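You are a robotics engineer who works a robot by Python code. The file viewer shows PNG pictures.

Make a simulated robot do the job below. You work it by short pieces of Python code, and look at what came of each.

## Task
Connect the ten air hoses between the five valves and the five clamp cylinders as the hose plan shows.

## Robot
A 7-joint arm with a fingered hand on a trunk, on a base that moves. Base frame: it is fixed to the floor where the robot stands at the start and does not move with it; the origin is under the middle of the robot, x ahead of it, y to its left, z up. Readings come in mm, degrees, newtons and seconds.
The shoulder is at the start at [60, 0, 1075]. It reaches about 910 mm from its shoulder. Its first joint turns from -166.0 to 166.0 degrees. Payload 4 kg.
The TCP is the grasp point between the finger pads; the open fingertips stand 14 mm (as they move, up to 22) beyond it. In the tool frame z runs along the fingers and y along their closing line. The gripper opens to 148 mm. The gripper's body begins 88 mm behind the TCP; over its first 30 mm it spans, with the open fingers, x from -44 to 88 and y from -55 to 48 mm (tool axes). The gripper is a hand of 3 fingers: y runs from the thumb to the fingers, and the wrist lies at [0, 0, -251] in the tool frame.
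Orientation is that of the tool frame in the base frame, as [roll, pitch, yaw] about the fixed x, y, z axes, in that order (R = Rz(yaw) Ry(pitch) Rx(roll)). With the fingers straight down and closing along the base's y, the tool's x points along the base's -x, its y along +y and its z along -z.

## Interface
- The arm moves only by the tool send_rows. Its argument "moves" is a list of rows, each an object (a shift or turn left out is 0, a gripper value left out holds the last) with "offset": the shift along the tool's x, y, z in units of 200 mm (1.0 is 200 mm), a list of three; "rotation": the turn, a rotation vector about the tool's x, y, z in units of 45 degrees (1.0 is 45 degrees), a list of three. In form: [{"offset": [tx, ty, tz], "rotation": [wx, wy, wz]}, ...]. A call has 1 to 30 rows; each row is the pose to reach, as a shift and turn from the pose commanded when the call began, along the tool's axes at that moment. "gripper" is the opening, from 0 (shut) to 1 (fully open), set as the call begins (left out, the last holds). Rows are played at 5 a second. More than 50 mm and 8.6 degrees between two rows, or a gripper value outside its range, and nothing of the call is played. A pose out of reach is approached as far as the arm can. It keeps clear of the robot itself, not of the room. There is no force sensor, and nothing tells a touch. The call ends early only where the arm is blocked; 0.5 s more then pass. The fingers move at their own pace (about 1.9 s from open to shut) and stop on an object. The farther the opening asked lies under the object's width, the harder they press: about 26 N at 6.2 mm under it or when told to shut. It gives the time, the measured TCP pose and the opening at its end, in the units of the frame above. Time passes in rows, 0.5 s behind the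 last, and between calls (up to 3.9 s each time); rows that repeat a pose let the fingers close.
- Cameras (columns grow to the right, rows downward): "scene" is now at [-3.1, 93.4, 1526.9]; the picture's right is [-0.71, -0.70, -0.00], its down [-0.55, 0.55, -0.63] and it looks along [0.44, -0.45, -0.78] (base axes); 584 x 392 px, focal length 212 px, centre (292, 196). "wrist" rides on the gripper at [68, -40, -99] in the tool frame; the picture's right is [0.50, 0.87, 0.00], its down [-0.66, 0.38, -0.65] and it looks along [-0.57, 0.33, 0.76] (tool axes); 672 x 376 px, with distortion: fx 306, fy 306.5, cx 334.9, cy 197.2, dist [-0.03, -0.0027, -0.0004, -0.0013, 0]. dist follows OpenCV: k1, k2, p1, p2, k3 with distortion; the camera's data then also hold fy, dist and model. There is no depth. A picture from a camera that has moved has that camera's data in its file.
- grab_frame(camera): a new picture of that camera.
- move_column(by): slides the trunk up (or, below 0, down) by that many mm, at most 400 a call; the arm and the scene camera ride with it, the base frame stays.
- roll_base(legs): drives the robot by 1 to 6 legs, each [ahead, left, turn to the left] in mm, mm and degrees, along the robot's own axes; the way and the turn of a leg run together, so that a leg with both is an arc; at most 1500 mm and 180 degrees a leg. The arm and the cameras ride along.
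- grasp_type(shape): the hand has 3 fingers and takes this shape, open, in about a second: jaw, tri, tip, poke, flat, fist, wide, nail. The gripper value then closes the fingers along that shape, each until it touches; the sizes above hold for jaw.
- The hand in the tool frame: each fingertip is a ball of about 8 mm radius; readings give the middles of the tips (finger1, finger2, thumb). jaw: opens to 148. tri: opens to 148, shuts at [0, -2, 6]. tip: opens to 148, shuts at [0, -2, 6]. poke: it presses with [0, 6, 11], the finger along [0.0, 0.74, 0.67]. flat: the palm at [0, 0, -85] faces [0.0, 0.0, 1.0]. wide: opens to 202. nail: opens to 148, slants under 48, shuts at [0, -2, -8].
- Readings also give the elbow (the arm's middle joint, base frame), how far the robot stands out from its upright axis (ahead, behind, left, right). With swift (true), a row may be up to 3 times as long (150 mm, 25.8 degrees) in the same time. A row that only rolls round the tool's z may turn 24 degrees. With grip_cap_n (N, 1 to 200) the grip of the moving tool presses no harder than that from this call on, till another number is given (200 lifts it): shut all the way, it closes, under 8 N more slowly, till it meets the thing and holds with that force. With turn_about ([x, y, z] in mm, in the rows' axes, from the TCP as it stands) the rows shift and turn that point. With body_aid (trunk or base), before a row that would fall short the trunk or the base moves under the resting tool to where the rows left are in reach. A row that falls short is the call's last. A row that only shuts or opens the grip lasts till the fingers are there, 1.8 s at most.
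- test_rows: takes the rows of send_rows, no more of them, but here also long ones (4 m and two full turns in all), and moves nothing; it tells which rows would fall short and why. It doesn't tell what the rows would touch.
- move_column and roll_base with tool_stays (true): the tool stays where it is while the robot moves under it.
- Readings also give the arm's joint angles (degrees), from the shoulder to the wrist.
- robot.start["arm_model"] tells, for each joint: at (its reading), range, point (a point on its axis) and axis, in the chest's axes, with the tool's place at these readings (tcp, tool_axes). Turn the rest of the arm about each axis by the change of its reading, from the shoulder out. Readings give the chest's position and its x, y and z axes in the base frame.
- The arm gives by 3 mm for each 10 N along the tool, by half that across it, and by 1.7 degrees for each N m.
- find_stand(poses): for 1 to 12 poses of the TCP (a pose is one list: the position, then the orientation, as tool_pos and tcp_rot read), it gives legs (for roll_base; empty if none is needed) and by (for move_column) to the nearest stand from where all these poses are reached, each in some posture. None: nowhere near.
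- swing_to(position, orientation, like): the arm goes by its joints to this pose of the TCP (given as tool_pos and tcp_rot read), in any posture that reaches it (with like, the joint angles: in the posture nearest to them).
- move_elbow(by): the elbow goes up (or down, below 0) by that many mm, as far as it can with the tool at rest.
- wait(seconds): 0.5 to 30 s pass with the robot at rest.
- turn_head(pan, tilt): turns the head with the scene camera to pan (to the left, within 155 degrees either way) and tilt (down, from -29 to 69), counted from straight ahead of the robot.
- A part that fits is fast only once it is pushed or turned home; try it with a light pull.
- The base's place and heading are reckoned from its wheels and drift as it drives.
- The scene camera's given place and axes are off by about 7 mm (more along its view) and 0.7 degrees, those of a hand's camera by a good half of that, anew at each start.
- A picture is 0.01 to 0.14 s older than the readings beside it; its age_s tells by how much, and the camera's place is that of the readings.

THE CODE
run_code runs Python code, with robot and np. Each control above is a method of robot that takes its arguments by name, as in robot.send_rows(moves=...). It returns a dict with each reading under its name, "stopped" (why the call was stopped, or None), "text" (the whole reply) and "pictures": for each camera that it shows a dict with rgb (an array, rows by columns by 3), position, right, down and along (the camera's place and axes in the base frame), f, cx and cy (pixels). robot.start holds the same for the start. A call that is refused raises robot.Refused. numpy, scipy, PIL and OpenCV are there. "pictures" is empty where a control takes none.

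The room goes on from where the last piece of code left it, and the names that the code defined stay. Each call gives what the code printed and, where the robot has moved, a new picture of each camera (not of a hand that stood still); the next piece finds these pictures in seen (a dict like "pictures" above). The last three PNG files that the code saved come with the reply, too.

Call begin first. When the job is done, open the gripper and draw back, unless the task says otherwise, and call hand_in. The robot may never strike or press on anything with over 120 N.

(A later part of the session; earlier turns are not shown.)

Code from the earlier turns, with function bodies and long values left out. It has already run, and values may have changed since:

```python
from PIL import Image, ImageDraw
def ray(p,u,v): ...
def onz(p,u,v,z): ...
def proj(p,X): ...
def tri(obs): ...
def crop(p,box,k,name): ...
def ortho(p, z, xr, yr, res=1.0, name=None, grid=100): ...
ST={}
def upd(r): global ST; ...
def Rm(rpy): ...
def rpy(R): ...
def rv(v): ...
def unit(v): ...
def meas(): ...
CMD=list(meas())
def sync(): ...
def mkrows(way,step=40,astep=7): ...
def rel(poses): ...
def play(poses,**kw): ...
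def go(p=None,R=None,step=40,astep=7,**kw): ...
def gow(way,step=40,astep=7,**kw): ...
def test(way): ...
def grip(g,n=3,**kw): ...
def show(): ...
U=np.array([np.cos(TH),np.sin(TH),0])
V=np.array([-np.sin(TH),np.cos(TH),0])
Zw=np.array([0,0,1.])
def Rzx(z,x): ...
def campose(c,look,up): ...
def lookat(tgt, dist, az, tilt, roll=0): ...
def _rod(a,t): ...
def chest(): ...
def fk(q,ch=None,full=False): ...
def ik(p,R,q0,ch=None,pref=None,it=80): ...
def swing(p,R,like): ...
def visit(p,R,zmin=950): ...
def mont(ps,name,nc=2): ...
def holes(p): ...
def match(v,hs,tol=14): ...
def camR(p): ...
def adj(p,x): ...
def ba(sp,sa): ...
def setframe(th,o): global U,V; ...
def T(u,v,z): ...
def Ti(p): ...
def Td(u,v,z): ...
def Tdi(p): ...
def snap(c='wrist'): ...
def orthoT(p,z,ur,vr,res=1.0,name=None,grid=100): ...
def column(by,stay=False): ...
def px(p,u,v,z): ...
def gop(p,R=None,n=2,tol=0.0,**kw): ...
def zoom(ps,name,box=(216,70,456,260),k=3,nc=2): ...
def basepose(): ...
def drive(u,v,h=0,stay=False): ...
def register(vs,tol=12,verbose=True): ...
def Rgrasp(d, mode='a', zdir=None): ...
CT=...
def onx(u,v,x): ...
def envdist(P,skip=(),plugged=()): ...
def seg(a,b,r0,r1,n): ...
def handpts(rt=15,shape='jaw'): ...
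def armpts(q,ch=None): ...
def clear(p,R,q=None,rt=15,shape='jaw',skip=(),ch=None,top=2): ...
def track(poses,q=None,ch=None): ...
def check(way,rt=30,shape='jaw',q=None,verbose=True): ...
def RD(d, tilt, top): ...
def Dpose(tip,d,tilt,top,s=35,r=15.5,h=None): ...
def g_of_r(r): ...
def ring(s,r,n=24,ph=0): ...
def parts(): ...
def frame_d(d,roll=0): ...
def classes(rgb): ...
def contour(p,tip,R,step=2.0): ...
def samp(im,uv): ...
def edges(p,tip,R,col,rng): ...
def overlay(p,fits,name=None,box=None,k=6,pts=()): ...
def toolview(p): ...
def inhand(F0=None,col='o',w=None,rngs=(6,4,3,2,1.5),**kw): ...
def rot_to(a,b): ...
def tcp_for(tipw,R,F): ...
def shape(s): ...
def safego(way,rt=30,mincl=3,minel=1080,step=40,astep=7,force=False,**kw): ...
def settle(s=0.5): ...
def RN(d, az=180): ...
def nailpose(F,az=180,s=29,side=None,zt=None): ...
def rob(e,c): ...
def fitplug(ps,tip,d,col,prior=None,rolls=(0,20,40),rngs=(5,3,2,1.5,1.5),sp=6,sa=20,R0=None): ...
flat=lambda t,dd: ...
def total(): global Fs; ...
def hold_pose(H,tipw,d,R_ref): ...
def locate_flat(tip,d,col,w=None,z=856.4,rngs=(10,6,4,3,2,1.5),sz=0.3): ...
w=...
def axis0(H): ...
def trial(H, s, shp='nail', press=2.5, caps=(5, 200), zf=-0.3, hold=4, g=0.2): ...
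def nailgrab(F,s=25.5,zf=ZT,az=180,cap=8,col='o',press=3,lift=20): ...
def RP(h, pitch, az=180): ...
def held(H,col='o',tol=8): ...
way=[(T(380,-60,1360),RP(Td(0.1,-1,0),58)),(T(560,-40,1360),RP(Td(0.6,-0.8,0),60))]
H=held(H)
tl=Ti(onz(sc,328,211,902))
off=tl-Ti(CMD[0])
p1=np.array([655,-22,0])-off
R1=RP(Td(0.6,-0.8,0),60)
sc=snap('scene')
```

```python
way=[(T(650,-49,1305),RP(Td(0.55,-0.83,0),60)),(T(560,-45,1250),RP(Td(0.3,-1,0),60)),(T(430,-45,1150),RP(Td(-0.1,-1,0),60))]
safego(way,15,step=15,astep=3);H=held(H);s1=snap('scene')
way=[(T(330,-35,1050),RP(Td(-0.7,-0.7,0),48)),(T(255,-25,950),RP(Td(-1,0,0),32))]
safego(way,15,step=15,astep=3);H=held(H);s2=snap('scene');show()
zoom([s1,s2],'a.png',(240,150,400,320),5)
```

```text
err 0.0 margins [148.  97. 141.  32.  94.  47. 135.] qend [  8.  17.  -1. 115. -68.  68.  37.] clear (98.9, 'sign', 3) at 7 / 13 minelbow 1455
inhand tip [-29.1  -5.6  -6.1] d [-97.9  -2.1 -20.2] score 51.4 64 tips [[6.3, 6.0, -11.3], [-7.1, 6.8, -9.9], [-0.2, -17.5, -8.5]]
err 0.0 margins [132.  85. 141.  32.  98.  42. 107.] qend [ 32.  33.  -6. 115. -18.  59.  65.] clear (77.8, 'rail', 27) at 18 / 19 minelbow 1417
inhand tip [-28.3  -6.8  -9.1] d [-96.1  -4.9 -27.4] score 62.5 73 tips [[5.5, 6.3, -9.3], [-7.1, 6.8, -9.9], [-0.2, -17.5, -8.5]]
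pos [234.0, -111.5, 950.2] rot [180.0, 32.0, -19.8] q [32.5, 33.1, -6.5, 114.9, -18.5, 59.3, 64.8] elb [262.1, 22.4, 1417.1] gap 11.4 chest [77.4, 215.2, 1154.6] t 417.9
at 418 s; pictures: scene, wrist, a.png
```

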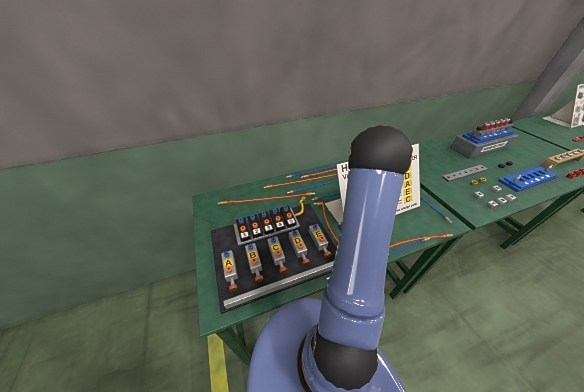

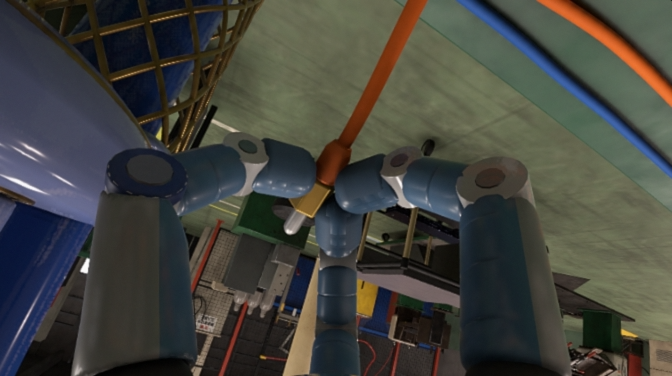

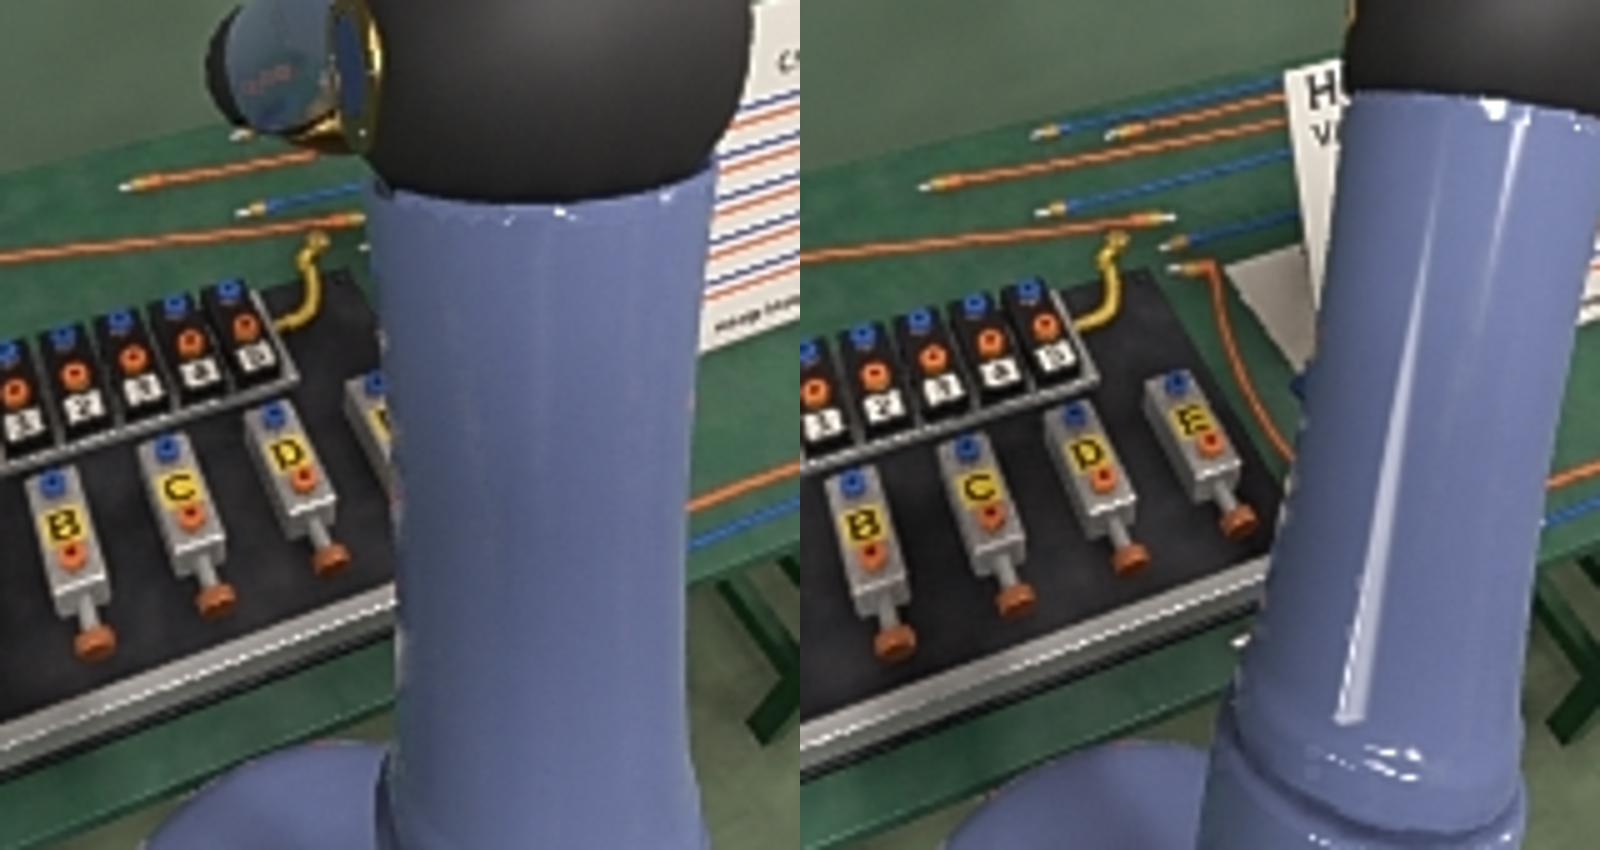

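```python
drive(-70,230,0,stay=True);show();H=held(H)
way=[(T(225,-25,885),RP(-U,12)),(T(208,-25,858),RP(-U,-5))]
safego(way,15,step=10,astep=3);H=held(H);show()
s1=snap('scene')
print(grip(0.28,n=5));settle(1);w1=snap()
go(CMD[0]+[0,0,60]);settle(1);w2=snap();s2=snap('scene')
mont([w1,w2],'a.png')
```

```text
base (array([-66.9, 228.2]), np.float64(0.023931347951432258)) [519.0, 336.0, 314.0, 305.0]
pos [234.3, -111.2, 949.9] rot [179.9, 32.1, -19.7] q [30.3, 39.4, -3.2, 101.8, -16.1, 67.3, 66.9] elb [223.6, 31.6, 1390.1] gap 11.4 chest [12.5, 239.2, 1154.1] t 419.8
inhand tip [-28.3  -6.8  -9.1] d [-96.   -5.  -27.6] score 61.6 74 tips [[5.5, 6.3, -9.3], [-7.1, 6.8, -9.9], [-0.2, -17.5, -8.5]]
err 0.0 margins [103.  80. 137.  13. 148.  54. 106.] qend [ 61.  34.  10. 134.  -9.  10.  45.] clear (30.8, 'table', 3) at 7 / 9 minelbow 1397
inhand tip [-28.6  -6.6  -8.2] d [-96.7  -4.6 -25.2] score 55.4 64 tips [[5.6, 6.9, -9.3], [-7.1, 6.8, -9.9], [0.1, -15.8, -8.0]]
pos [189.2, -93.4, 857.0] rot [-179.9, -4.8, -19.8] q [61.3, 33.8, 9.6, 134.2, -8.2, 9.8, 44.8] elb [110.4, 5.8, 1415.6] gap 11.4 chest [12.9, 239.2, 1154.1] t 423.1
(41.2, [[24.4, 14.3, -8.4], [-25.5, 14.6, -8.3], [0.2, -29.6, -8.3]])
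at 428 s; pictures: scene, wrist, a.png
```

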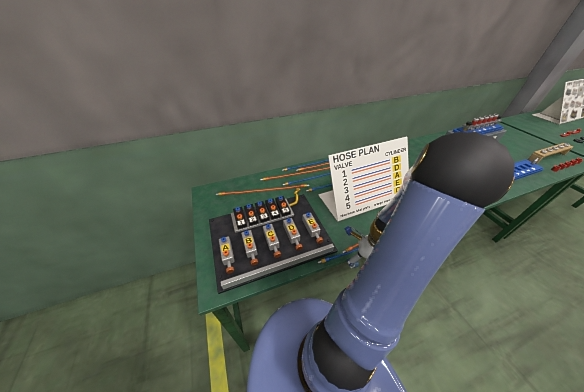

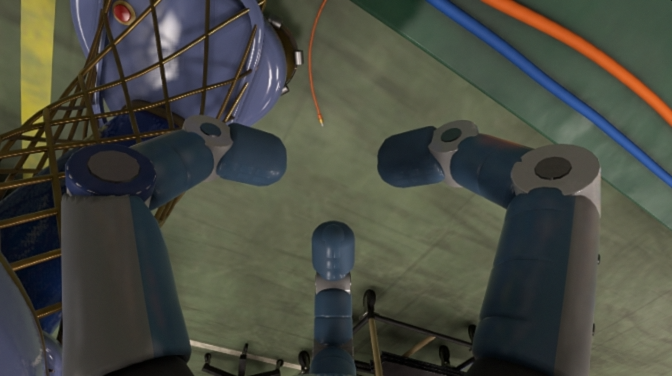

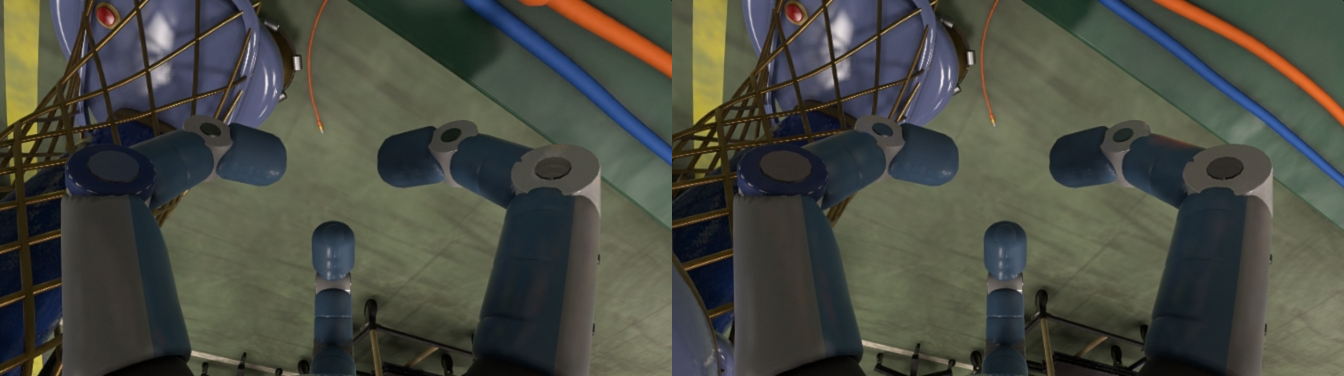

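```python
for a in [(322,127),(317,112),(310,60),(315,25),(326,0)]: print(Ti(onz(w2,*a,5)))
print(basepose())
safego([(T(110,-170,950),RN(Td(-0.7,0.7,0)))],30)
column(-400);column(-170)
p,R=campose(T(170,-150,560),Td(0.25,0,-1),Td(0.3,-1,0))
safego([(p,R)],30,minel=0,gripper=1.0);show()
w=snap();orthoT(w,5,(-150,650),(-500,200),0.8,'a.png')
```

```text
[-125.7 -200.4    5.1]
[ -85.5 -159.     5.1]
[ 53.  -60.9   5.1]
[147.2 -29.1   5.1]
[218.8 -26.7   5.1]
(array([-66.8, 228.2]), np.float64(0.023931347951432258))
err 0.0 margins [ 92.  90. 134.  14. 160.  77. 111.] qend [ 72.  28.  -1. 114.   1.  38.  61.] clear (85.3, 'table', 3) at 0 / 10 minelbow 1434
pos [49.4, -197.5, 550.4] rot [-179.8, 0.1, -64.4] q [73.2, 27.9, -0.2, 114.3, 0.2, 37.9, 61.4] elb [60.7, 27.0, 1034.7] gap 41.2 chest [13.1, 238.1, 753.9] t 435.4
pos [48.8, -197.9, 379.6] rot [-179.8, 0.1, -64.5] q [73.6, 28.0, 0.2, 114.4, -0.1, 37.7, 61.7] elb [59.5, 30.6, 866.1] gap 41.2 chest [12.5, 237.9, 584.9] t 438.1
err 6.1 margins [ 36.  80.  74.   1. 114.  74.  94.] qend [126.  38.  73. 146.  42. -41.  78.] clear (156.9, 'table', 50) at 0 / 16 minelbow 842
Traceback (most recent call last):
  File "code60", line 7, in <module>
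    safego([(p,R)],30,minel=0,gripper=1.0);show()
    ~~~~~~^^^^^^^^^^^^^^^^^^^^^^^^^^^^^^^^
  File "code41", line 6, in safego
    if not force and (e[0]>2 or e[2]<mincl or e[3]<minel): raise RuntimeError('unsafe path')
                                                           ^^^^^^^^^^^^^^^^^^^^^^^^^^^^^^^^^
RuntimeError: unsafe path
at 438 s; pictures: scene, wrist
```

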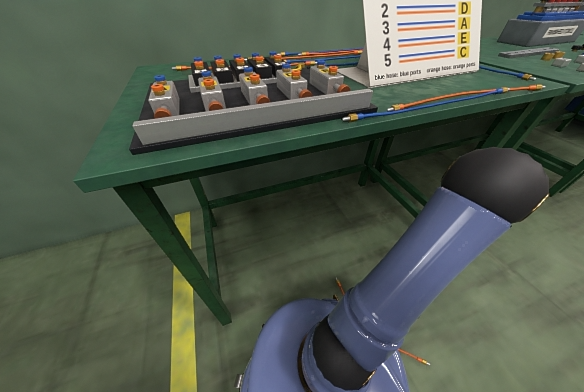

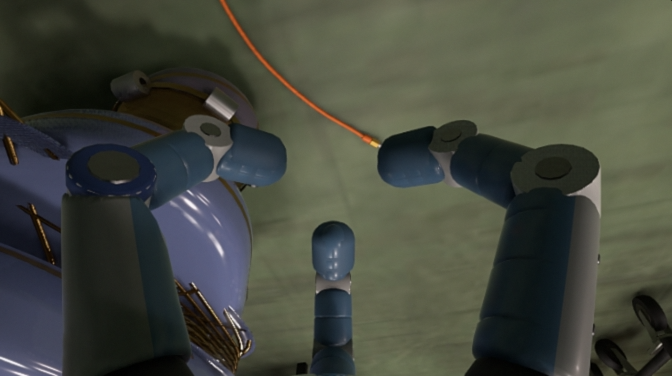

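```python
d=unit(Td(-0.7,-0.7,0));R=RN(d)
safego([(T(-60,-170,300),RN(-U)),(T(-95,-170,110),R)],30,minel=0,gripper=0.2);settle();show()
w=snap();orthoT(w,6.4,(-170,0),(-260,-80),0.3,'a.png',20)
```

```text
err 0.0 margins [ 56.  49. 138.  28. 126.  79. 117.] qend [108.  69.   6. 104. -38.  10. -23.] clear (110.5, 'floor', 0) at 18 / 19 minelbow 674
pos [-145.2, -128.0, 108.6] rot [179.8, 0.2, 25.0] q [108.1, 68.6, 6.6, 103.7, -38.7, 9.7, -21.9] elb [-127.3, -42.8, 673.4] gap 29.0 chest [12.5, 237.9, 584.4] t 441.7
at 442 s; pictures: scene, wrist, a.png
```

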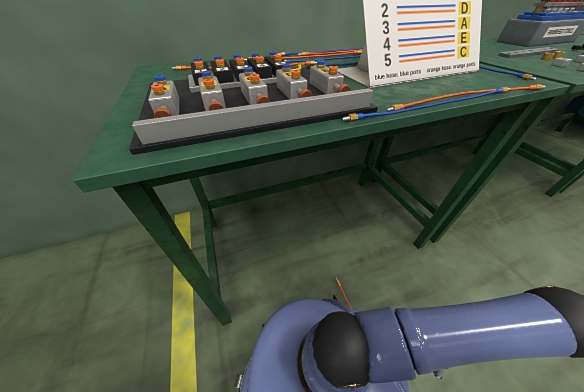

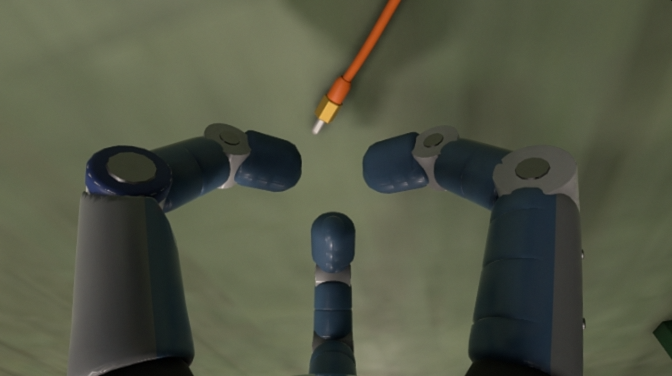

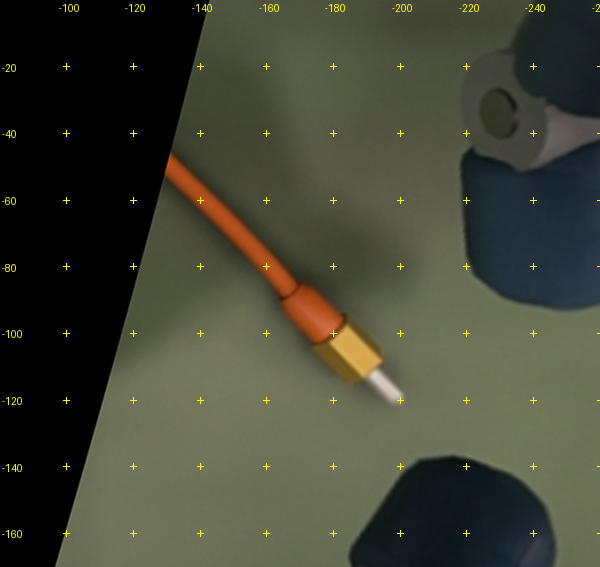

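```python
F=locate_flat(T(-120,-200,6.3),d,'o',w,z=6.2,rngs=(4,3,2,1.5))
c,R=nailpose(F,180,70,zt=-0.3);c+=R[:,1]*(-2)
go(c+[0,0,18],R,step=20,gripper=0.15);go(c+[0,0,-2],R,step=7);ws=[snap()]
print(grip(0.0,n=7,grip_cap_n=8));ws.append(snap())
go(c+[0,0,30],R,step=7);print(ST['fingertips'],ST['finger_gap']);ws.append(snap())
go(c+[0,0,110],R,step=10);settle(1);print(ST['fingertips'],ST['finger_gap']);ws.append(snap())
zoom(ws,'a.png',(200,80,440,290),3,2)
```

```text
plug [-120.3 -198.7    7. ] [-72.5 -68.8   3.8] score 53.7 66
(5.9, [[11.1, 5.8, -7.4], [-8.2, 5.6, -8.1], [0.8, -10.9, -7.6]])
[[9.6, 6.7, -7.3], [-8.2, 5.6, -8.1], [0.8, -10.9, -7.6]] 4.4
[[9.6, 6.7, -7.3], [-8.2, 5.6, -8.1], [-0.3, -10.5, -8.1]] 4.3
at 450 s; pictures: scene, wrist, a.png
```

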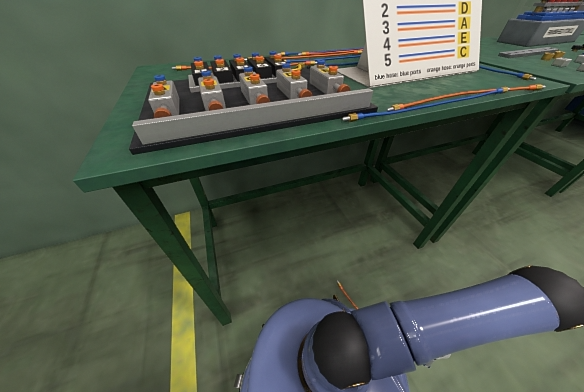

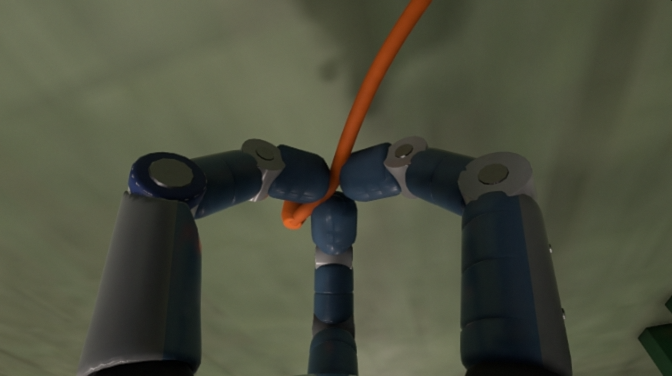

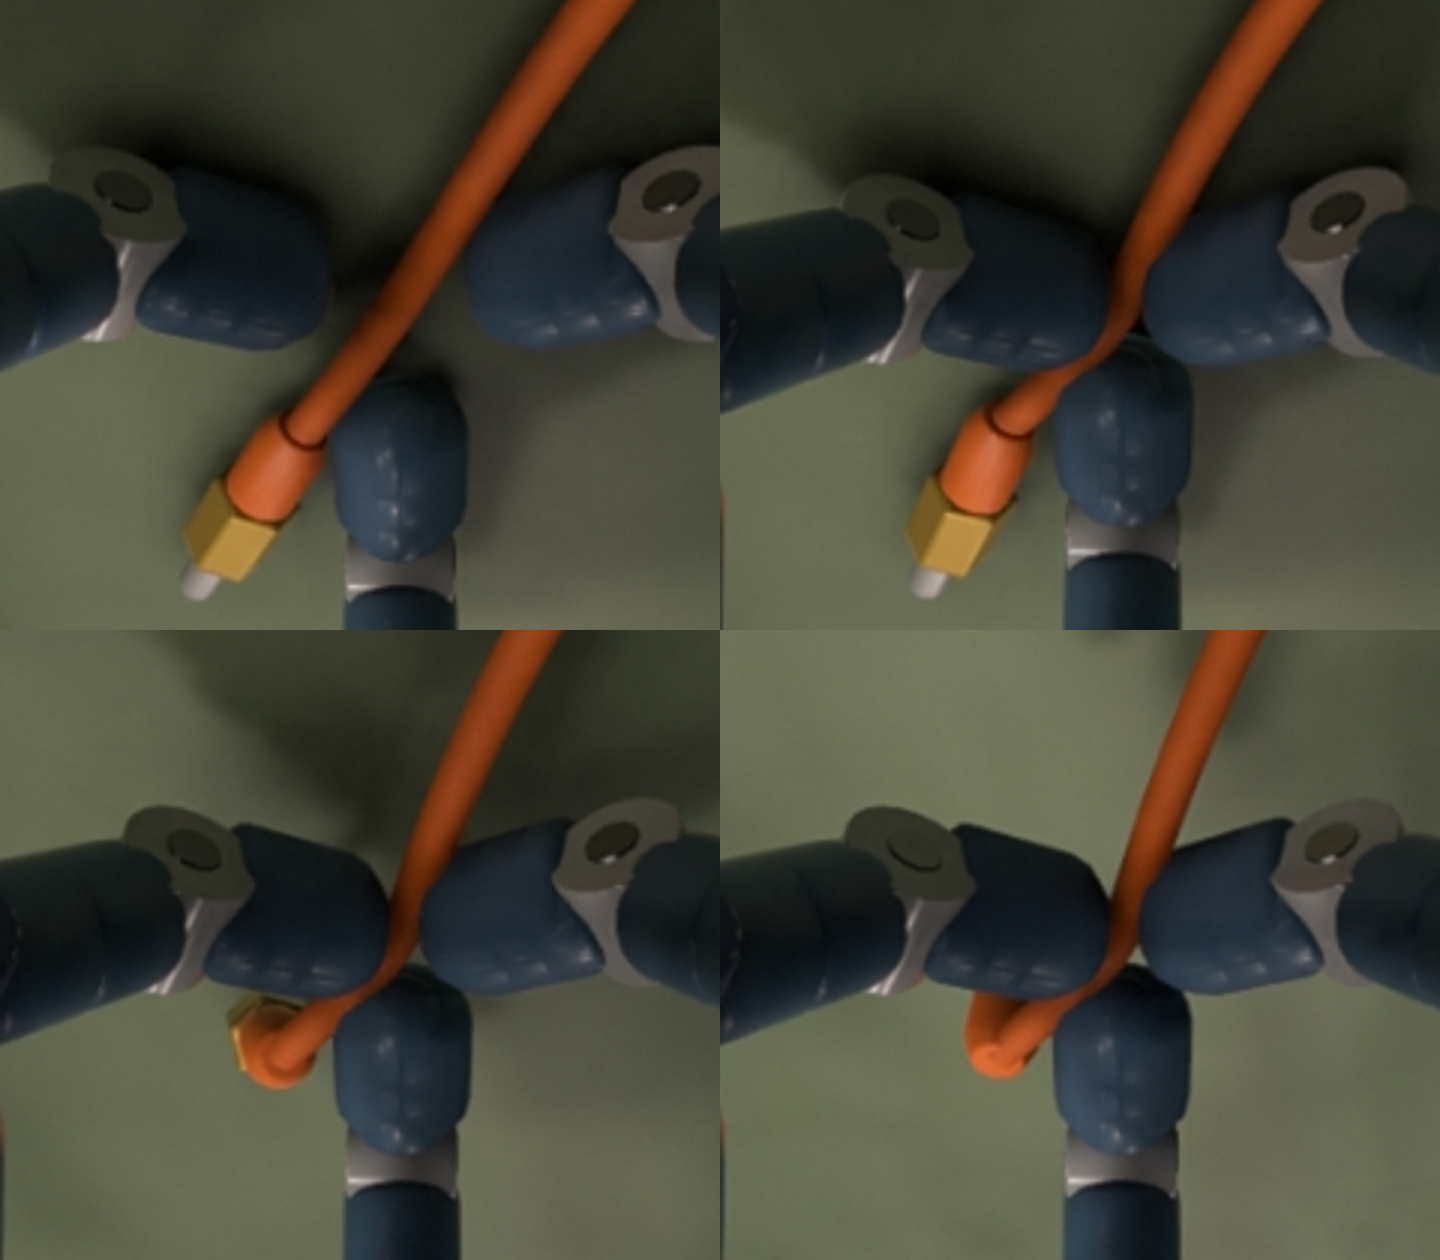

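```python
go(c+[0,0,52]-R[:,0]*25,R,step=12);go(c+[0,0,25]-R[:,0]*8,R,step=6);go(c+[0,0,1]+R[:,0]*3,R,step=6);grip(0.2);go(c+[0,0,70],R,step=20)
R2=RN(d,0)
safego([(c+[0,0,80],rv([0,0,-90])@R),(c+[0,0,70],R2)],23,minel=0);settle();show()
w=snap();orthoT(w,6.4,(-170,0),(-260,-80),0.3,'a.png',20)
```

```text
err 0.0 margins [ 64.  44. 143.  42. 110. 111.  97.] qend [ 95.  74.  -4. 103.  54.   4.  75.] clear (70.3, 'floor', 0) at 36 / 37 minelbow 641
pos [-113.5, -122.4, 69.6] rot [-179.9, -0.2, -154.9] q [95.2, 74.2, -3.8, 103.2, 55.7, 4.4, 73.6] elb [-72.3, -83.1, 643.1] gap 29.3 chest [12.5, 237.9, 584.4] t 467.4
at 467 s; pictures: scene, wrist, a.png
```

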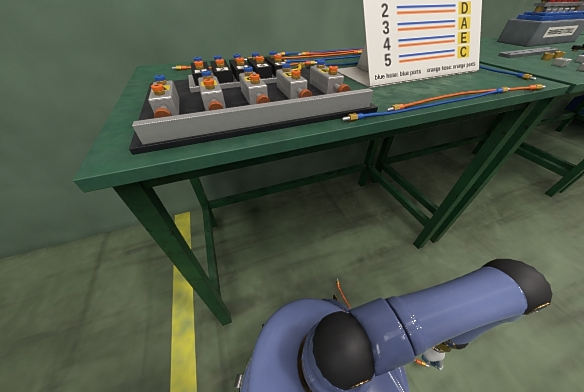

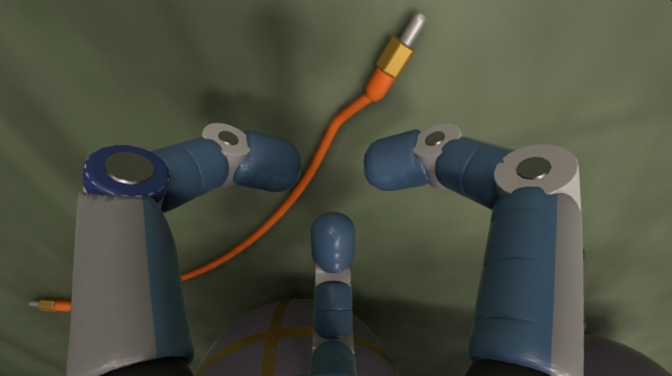

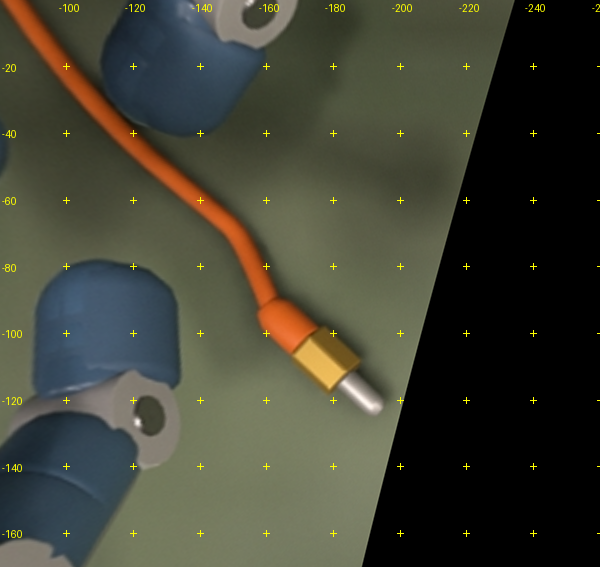

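```python
d1=unit(Td(-0.88,-0.47,0));R=RN(d1,0);c=T(-72.5,-152.5,-0.3)+R[:,1]*3.5
go(c+[0,0,18],R,step=20,gripper=0.15);go(c+[0,0,-2],R,step=7);ws=[snap()]
print(grip(0.0,n=7,grip_cap_n=8));ws.append(snap())
go(c+[0,0,30],R,step=7);print(ST['fingertips'],ST['finger_gap']);ws.append(snap())
go(c+[0,0,90],R,step=10);settle(1);print(ST['fingertips'],ST['finger_gap']);ws.append(snap())
zoom(ws,'a.png',(240,20,480,230),3,2)
```

```text
(9.6, [[10.7, 6.3, -8.2], [-16.6, 9.3, -8.0], [0.1, -9.9, -8.7]])
[[10.7, 6.3, -8.2], [-12.2, 7.4, -10.8], [0.1, -8.4, -8.4]] 7.2
[[10.7, 6.3, -8.2], [-12.2, 7.4, -10.8], [0.1, -8.4, -8.4]] 7.2
at 475 s; pictures: scene, wrist, a.png
```

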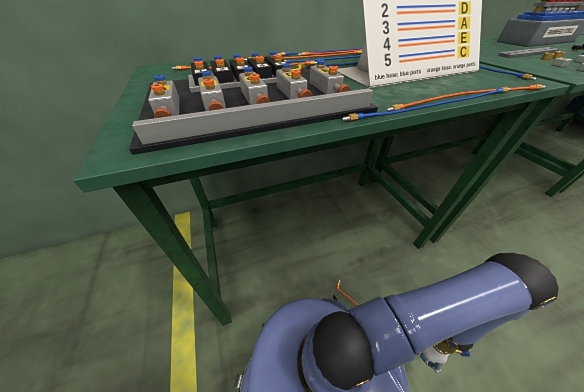

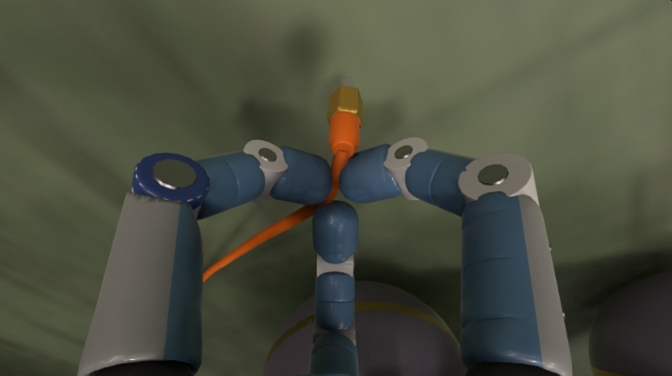

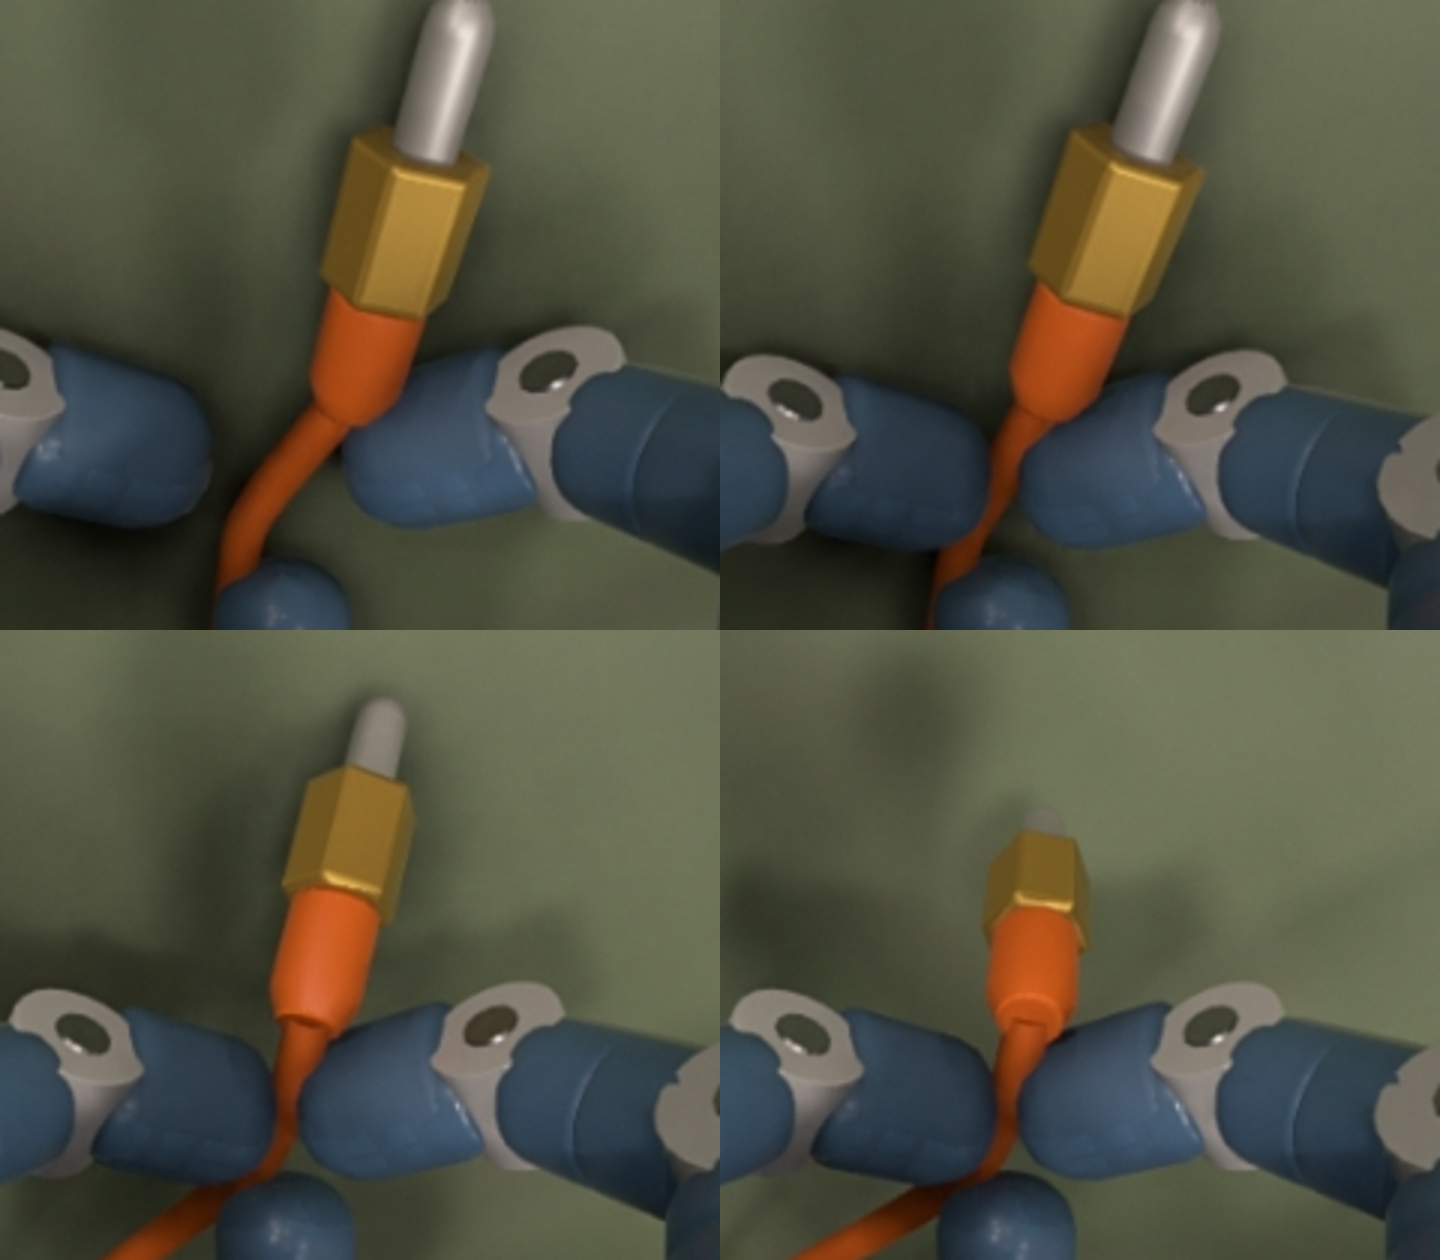

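```python
def dangle(H0=None,col='o',w=None,ds=None):
    w=snap() if w is None else w;tv=toolview(w);best=None
    J=np.array([16,-1,-4.]) if H0 is None else H0['tip']-46*H0['d']
    g=-w['tool'][1][2]
    for dd in ([H0['d']] if H0 else [])+[unit(g+[0.1,0,0]),unit(g+[0.4,0,0]),unit(g+[0.8,0,0])]:
        F=fitplug([tv],J+46*dd,dd,col,prior=lambda t,d:[(t[2]-46*d[2]+4)/1.0],rngs=(8,5,3,2,1.5),sp=15,sa=40,rolls=(0,30))
        if F and (best is None or F['score']>best['score']): best=F
    best['img']=overlay(tv,[best],k=4);best['w']=w
    dw=w['tool'][1]@best['d']
    print('dangle tip',best['tip'],'J',best['tip']-46*best['d'],'d',best['d']*100,'world',Tdi(dw)*100,'off vertical %.0f'%np.degrees(np.arccos(-dw[2])),'score',best['score'],best['n'],'gap',ST['finger_gap'])
    return best
H=dangle(w=ws[3]);ims=[H['img']];Rh=R.copy();ch=c.copy()
for a in [20,40,0]:
    Rn=Rh@rv([0,-a,0]);go(c+[0,0,110],Rn,step=10,astep=3);settle(1);print(a,Tdi(Rn[:,0]));H=dangle(H);ims.append(H['img'])
mont(ims,'a.png',2)
```

```text
dangle tip [26.7 -7.8 39.9] J [18.  -6.  -5.2] d [18.9 -4.  98.1] world [-15.  -12.7 -98. ] off vertical 11 score 83.6 100 gap 7.2
20 [-0.8 -0.4 -0.3]
dangle tip [33.2 -8.8 38.1] J [18.2 -6.2 -5.3] d [32.6 -5.6 94.4] world [  3.7  -4.6 -99.8] off vertical 3 score 91.0 110 gap 7.2
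40 [-0.7 -0.4 -0.6]
dangle tip [47.  -5.3 30.3] J [17.5 -6.2 -4.9] d [64.2  1.9 76.7] world [  -0.9    1.5 -100. ] off vertical 1 score 102.6 127 gap 7.2
0 [-0.9 -0.5  0. ]
dangle tip [20.2 -5.3 40.8] J [18.6 -6.2 -5.2] d [ 3.6  1.8 99.9] world [ -3.8  -0.5 -99.9] off vertical 2 score 70.9 88 gap 7.2
at 491 s; pictures: scene, wrist, a.png
```

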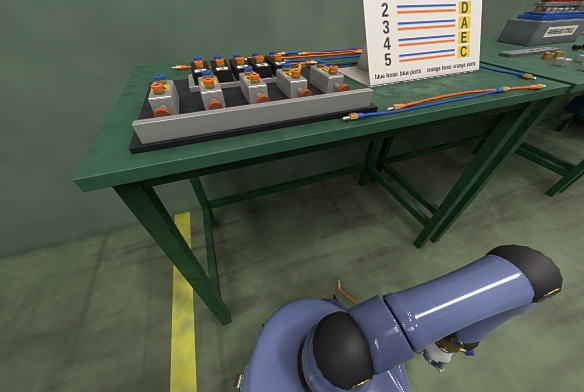

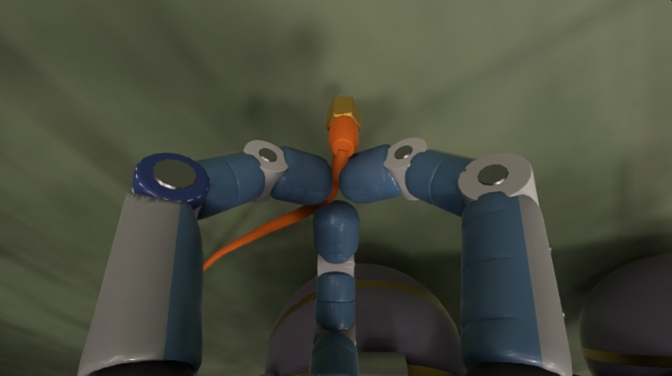

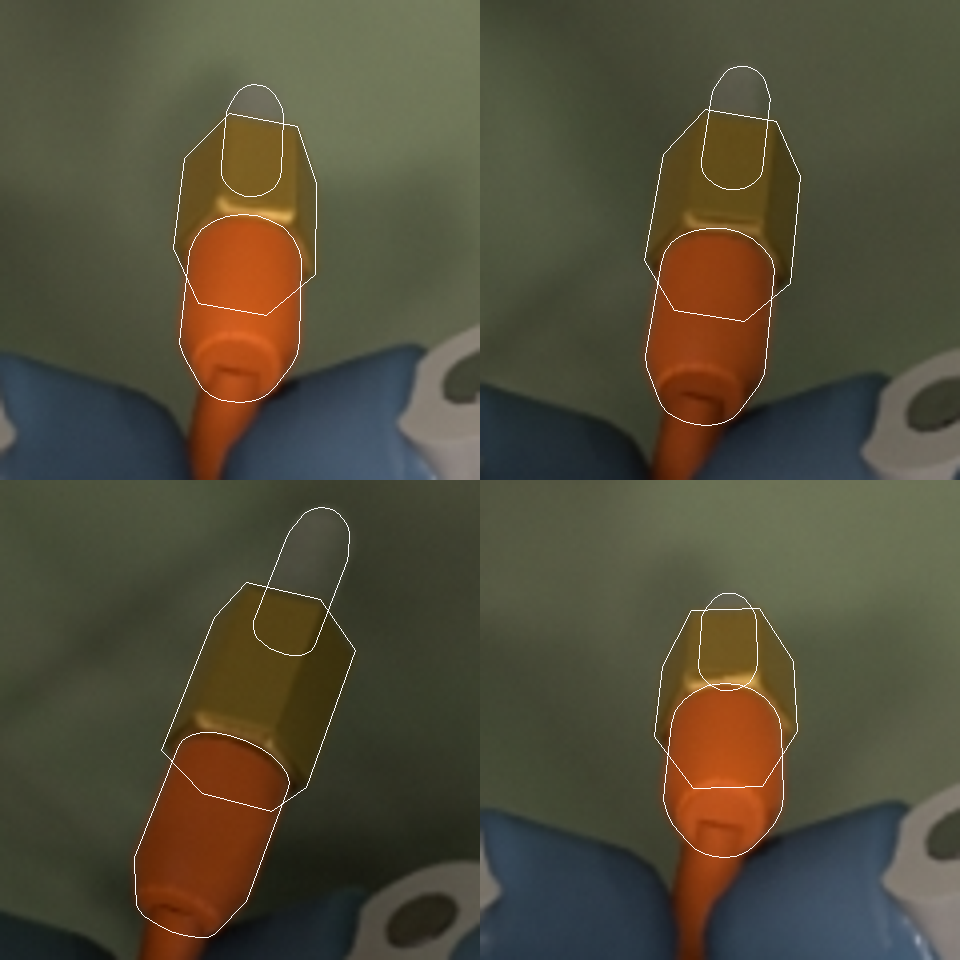

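```python
def hosehold(lo=2.5):
    print('gap',ST['finger_gap'],ST['fingertips'])
    if ST['finger_gap']<lo: raise RuntimeError('hose lost')
def Rx(h,pitch=0):
    # tool down, x heading h; pitch>0 lowers +x side
    return Rzx(-Zw,np.array(h)*[1,1,0])@rv([0,-pitch,0])
def hd(a): return np.cos(np.radians(a))*U+np.sin(np.radians(a))*V
for pt,a in [((-20,-130,200),-145),((40,-130,330),-130),((80,-140,480),-110)]:
    safego([(T(*pt),Rx(hd(a)))],12,minel=0,step=15,astep=3);hosehold()
show();H=dangle(H)
```

```text
err 0.0 margins [ 73.  54. 133.  25. 102. 102.  84.] qend [ 79.  52. -14. 122.  60.  13.  88.] clear (128.3, 'floor', 0) at 0 / 5 minelbow 696
gap 7.2 [[10.7, 6.3, -8.2], [-12.2, 7.4, -10.8], [0.1, -8.4, -8.4]]
err 0.0 margins [ 90.  69. 112.  20. 107.  85.  69.] qend [ 52.  34. -35. 127.  39.  30. 103.] clear (102.4, 'table', 47) at 5 / 6 minelbow 778
gap 7.1 [[10.7, 6.3, -8.2], [-10.4, 9.3, -9.9], [0.1, -8.4, -8.4]]
err 0.0 margins [114.  87. 101.  21. 129.  63.  62.] qend [ 36.  16. -46. 117.  15.  52. 110.] clear (104.7, 'table', 47) at 0 / 7 minelbow 857
gap 3.5 [[8.7, 6.4, -8.4], [-7.4, 5.3, -11.6], [-0.5, -7.7, -7.9]]
pos [31.2, -157.7, 478.8] rot [179.9, -0.2, -129.7] q [35.4, 16.1, -46.5, 117.4, 14.5, 52.1, 110.3] elb [115.8, 108.7, 899.4] gap 3.5 chest [13.2, 238.3, 583.5] t 498.7
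dangle tip [25.8 -2.6 36.3] J [11.5 -9.1 -7. ] d [31.  14.3 94. ] world [-24.3 -24.5 -93.9] off vertical 20 score 29.4 46 gap 3.5
at 499 s; pictures: scene, wrist
```

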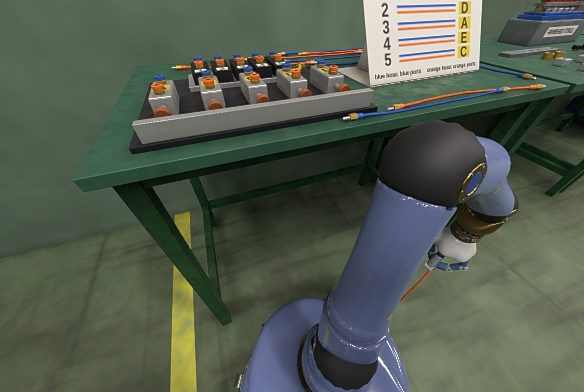

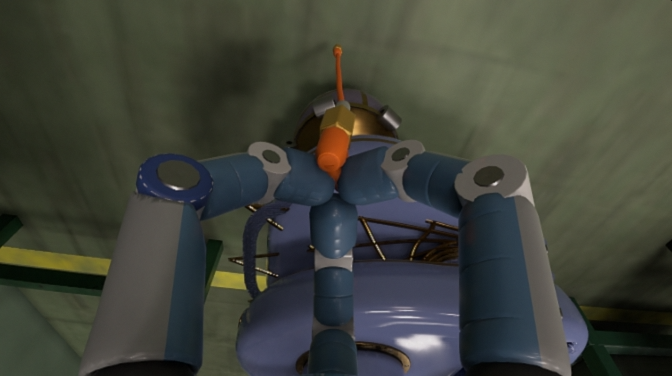

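```python
safego([(T(60,-170,520),Rx(hd(-60))),(T(60,-200,520),Rx(hd(0)))],12,minel=0,step=15,astep=4);hosehold(1.5)
column(300);column(265);hosehold(1.5)
safego([(T(60,-200,1250),Rx(hd(40))),(T(120,-250,1340),Rx(hd(80)))],12,step=15,astep=3);hosehold(1.5);show()
upd(robot.turn_head(pan=-45,tilt=42));settle(1)
```

```text
err 0.0 margins [106.  99. 101.  31. 150.  53.  67.] qend [ 58.  19. -28. 102.  10.  62.   1.] clear (143.7, 'table', 49) at 0 / 23 minelbow 892
gap 1.5 [[7.9, 7.5, -6.8], [-7.4, 5.3, -11.6], [0.7, -8.2, -6.8]]
pos [-8.7, -208.4, 820.3] rot [179.7, 0.0, -19.9] q [58.6, 18.5, -27.1, 102.3, 9.4, 61.2, 1.4] elb [82.3, 79.7, 1191.6] gap 1.5 chest [13.6, 237.8, 883.8] t 513.1
pos [-8.0, -207.6, 1084.8] rot [179.7, 0.0, -19.9] q [58.1, 18.4, -27.6, 102.2, 9.6, 61.5, 1.3] elb [80.8, 80.8, 1457.7] gap 1.5 chest [13.5, 237.5, 1148.0] t 517.0
gap 1.5 [[7.9, 7.5, -6.8], [-7.4, 5.3, -11.6], [0.7, -8.2, -6.8]]
err 45.4 margins [ 91.  77. 120.  12. 155.   1. 106.] qend [ 73.  41. -12.  14.   9. 114. -66.] clear (313.7, 'table', 3) at 0 / 17 minelbow 1379
Traceback (most recent call last):
  File "code67", line 4, in <module>
    safego([(T(60,-200,1250),Rx(hd(40))),(T(120,-250,1340),Rx(hd(80)))],12,step=15,astep=3);hosehold(1.5);show()
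    ~~~~~~^^^^^^^^^^^^^^^^^^^^^^^^^^^^^^^^^^^^^^^^^^^^^^^^^^^^^^^^^^^^^^^^^^^^^^^^^^^^^^^^^
  File "code41", line 6, in safego
    if not force and (e[0]>2 or e[2]<mincl or e[3]<minel): raise RuntimeError('unsafe path')
                                                           ^^^^^^^^^^^^^^^^^^^^^^^^^^^^^^^^^
RuntimeError: unsafe path
at 517 s; pictures: scene, wrist
```

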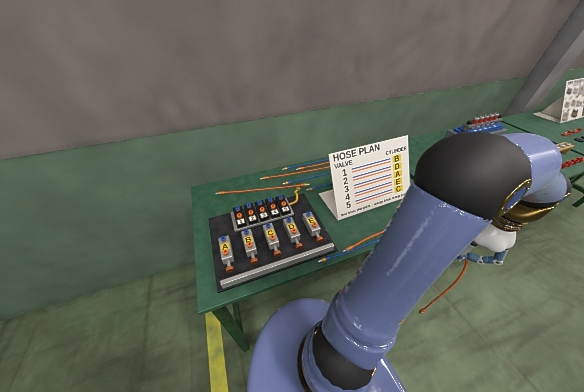

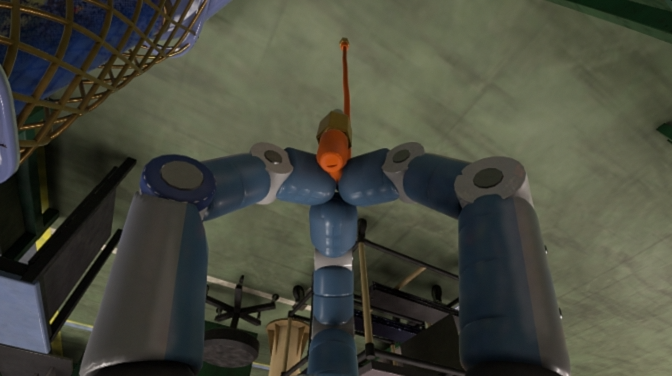

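```python
drive(-60,-220,0);hosehold(1.0);show()
print(Ti(CMD[0]))
safego([(T(100,-560,1230),Rx(hd(20))),(T(170,-520,1310),Rx(hd(50)))],12,step=15,astep=3);hosehold(1.0);show()
upd(robot.turn_head(pan=-25,tilt=45));settle(1)
```

```text
base (array([ -62.2, -217.5]), np.float64(0.2239313479514351)) [261.0, 337.0, 315.0, 476.0]
gap 1.5 [[7.9, 7.5, -6.8], [-7.4, 5.3, -11.6], [0.7, -8.2, -6.8]]
pos [-150.0, -630.2, 1085.6] rot [179.7, 0.0, -19.8] q [58.1, 18.4, -27.6, 102.1, 9.5, 61.6, 1.3] elb [-63.7, -343.1, 1455.8] gap 1.5 chest [-128.2, -184.7, 1146.6] t 528.5
[  68.3 -644.2 1085.7]
err 0.0 margins [107.  82. 120.  44. 156.  18. 152.] qend [ 44.  -1. -17.  84.  -0.  97. -20.] clear (309.6, 'table2', 3) at 0 / 13 minelbow 1464
gap 1.0 [[7.9, 7.5, -6.8], [-7.4, 5.3, -11.6], [0.7, -8.2, -6.8]]
pos [-13.0, -548.6, 1309.6] rot [-179.9, 0.0, 30.5] q [42.9, -0.6, -17.5, 83.7, -0.1, 97.0, -20.3] elb [-68.9, -236.6, 1483.7] gap 1.0 chest [-128.3, -184.9, 1146.6] t 533.4
at 536 s; pictures: scene, wrist
```

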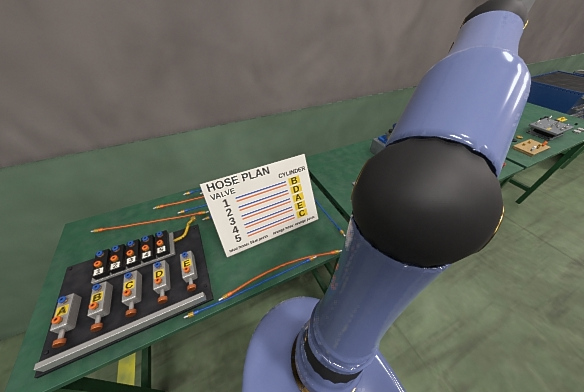

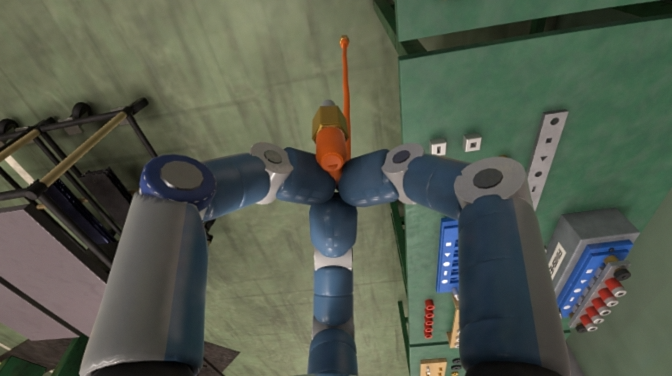

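```python
w=snap();o,dd=ray(w,344,42);print(Ti(onz(w,344,42,905))-Ti(CMD[0]))
off=CMD[1].T@(onz(w,344,42,905)-CMD[0]);print(off)
R=Rx(hd(85));p=T(390,-490,0)-(R@off)*[1,1,0];print(Ti(p))
safego([(p+[0,0,1315],R)],12,step=12,astep=3);hosehold(0.5);settle(1.5)
safego([(p+[0,0,1272],R)],12,step=8,astep=3);w1=snap()
pv=Ti(p)
way=[(T(pv[0],pv[1]+25,1250),R),(T(pv[0],-370,1190),R),(T(388,-250,1080),R),(T(386,-160,960),R)]
safego(way,12,step=12,astep=3);hosehold(0.5);w2=snap();show()
mont([w1,w2],'a.png')
```

```text
[   5.5  -48.7 -404.9]
[-33.8  35.5 404.9]
[ 357.6 -453.2    0. ]
err 0.0 margins [123.  84. 131.  62. 163.  13. 143.] qend [ 30.  15.  -5.  64.   1. 102. -29.] clear (290.4, 'sign', 3) at 7 / 8 minelbow 1463
gap 1.0 [[6.6, 7.6, -7.2], [-7.4, 5.3, -11.6], [0.7, -8.2, -6.8]]
err 0.0 margins [135.  96. 142.  67. 163.  18. 143.] qend [ 29.  12.  -5.  74.   1.  93. -29.] clear (262.7, 'sign', 3) at 1 / 2 minelbow 1466
err 0.0 margins [136.  89. 138.  28. 158.  24. 144.] qend [ -0.  23.   9. 119.  -6.  38.  19.] clear (84.0, 'sign', 3) at 19 / 20 minelbow 1443
gap 1.0 [[6.6, 7.6, -7.2], [-7.4, 5.3, -11.6], [0.7, -8.2, -6.8]]
pos [310.7, -282.1, 960.1] rot [-179.9, 0.0, 65.4] q [-1.2, 23.0, 8.0, 119.3, -5.1, 38.0, 17.8] elb [86.1, -250.9, 1443.7] gap 1.0 chest [-128.2, -184.9, 1146.6] t 555.0
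at 555 s; pictures: scene, wrist, a.png
```

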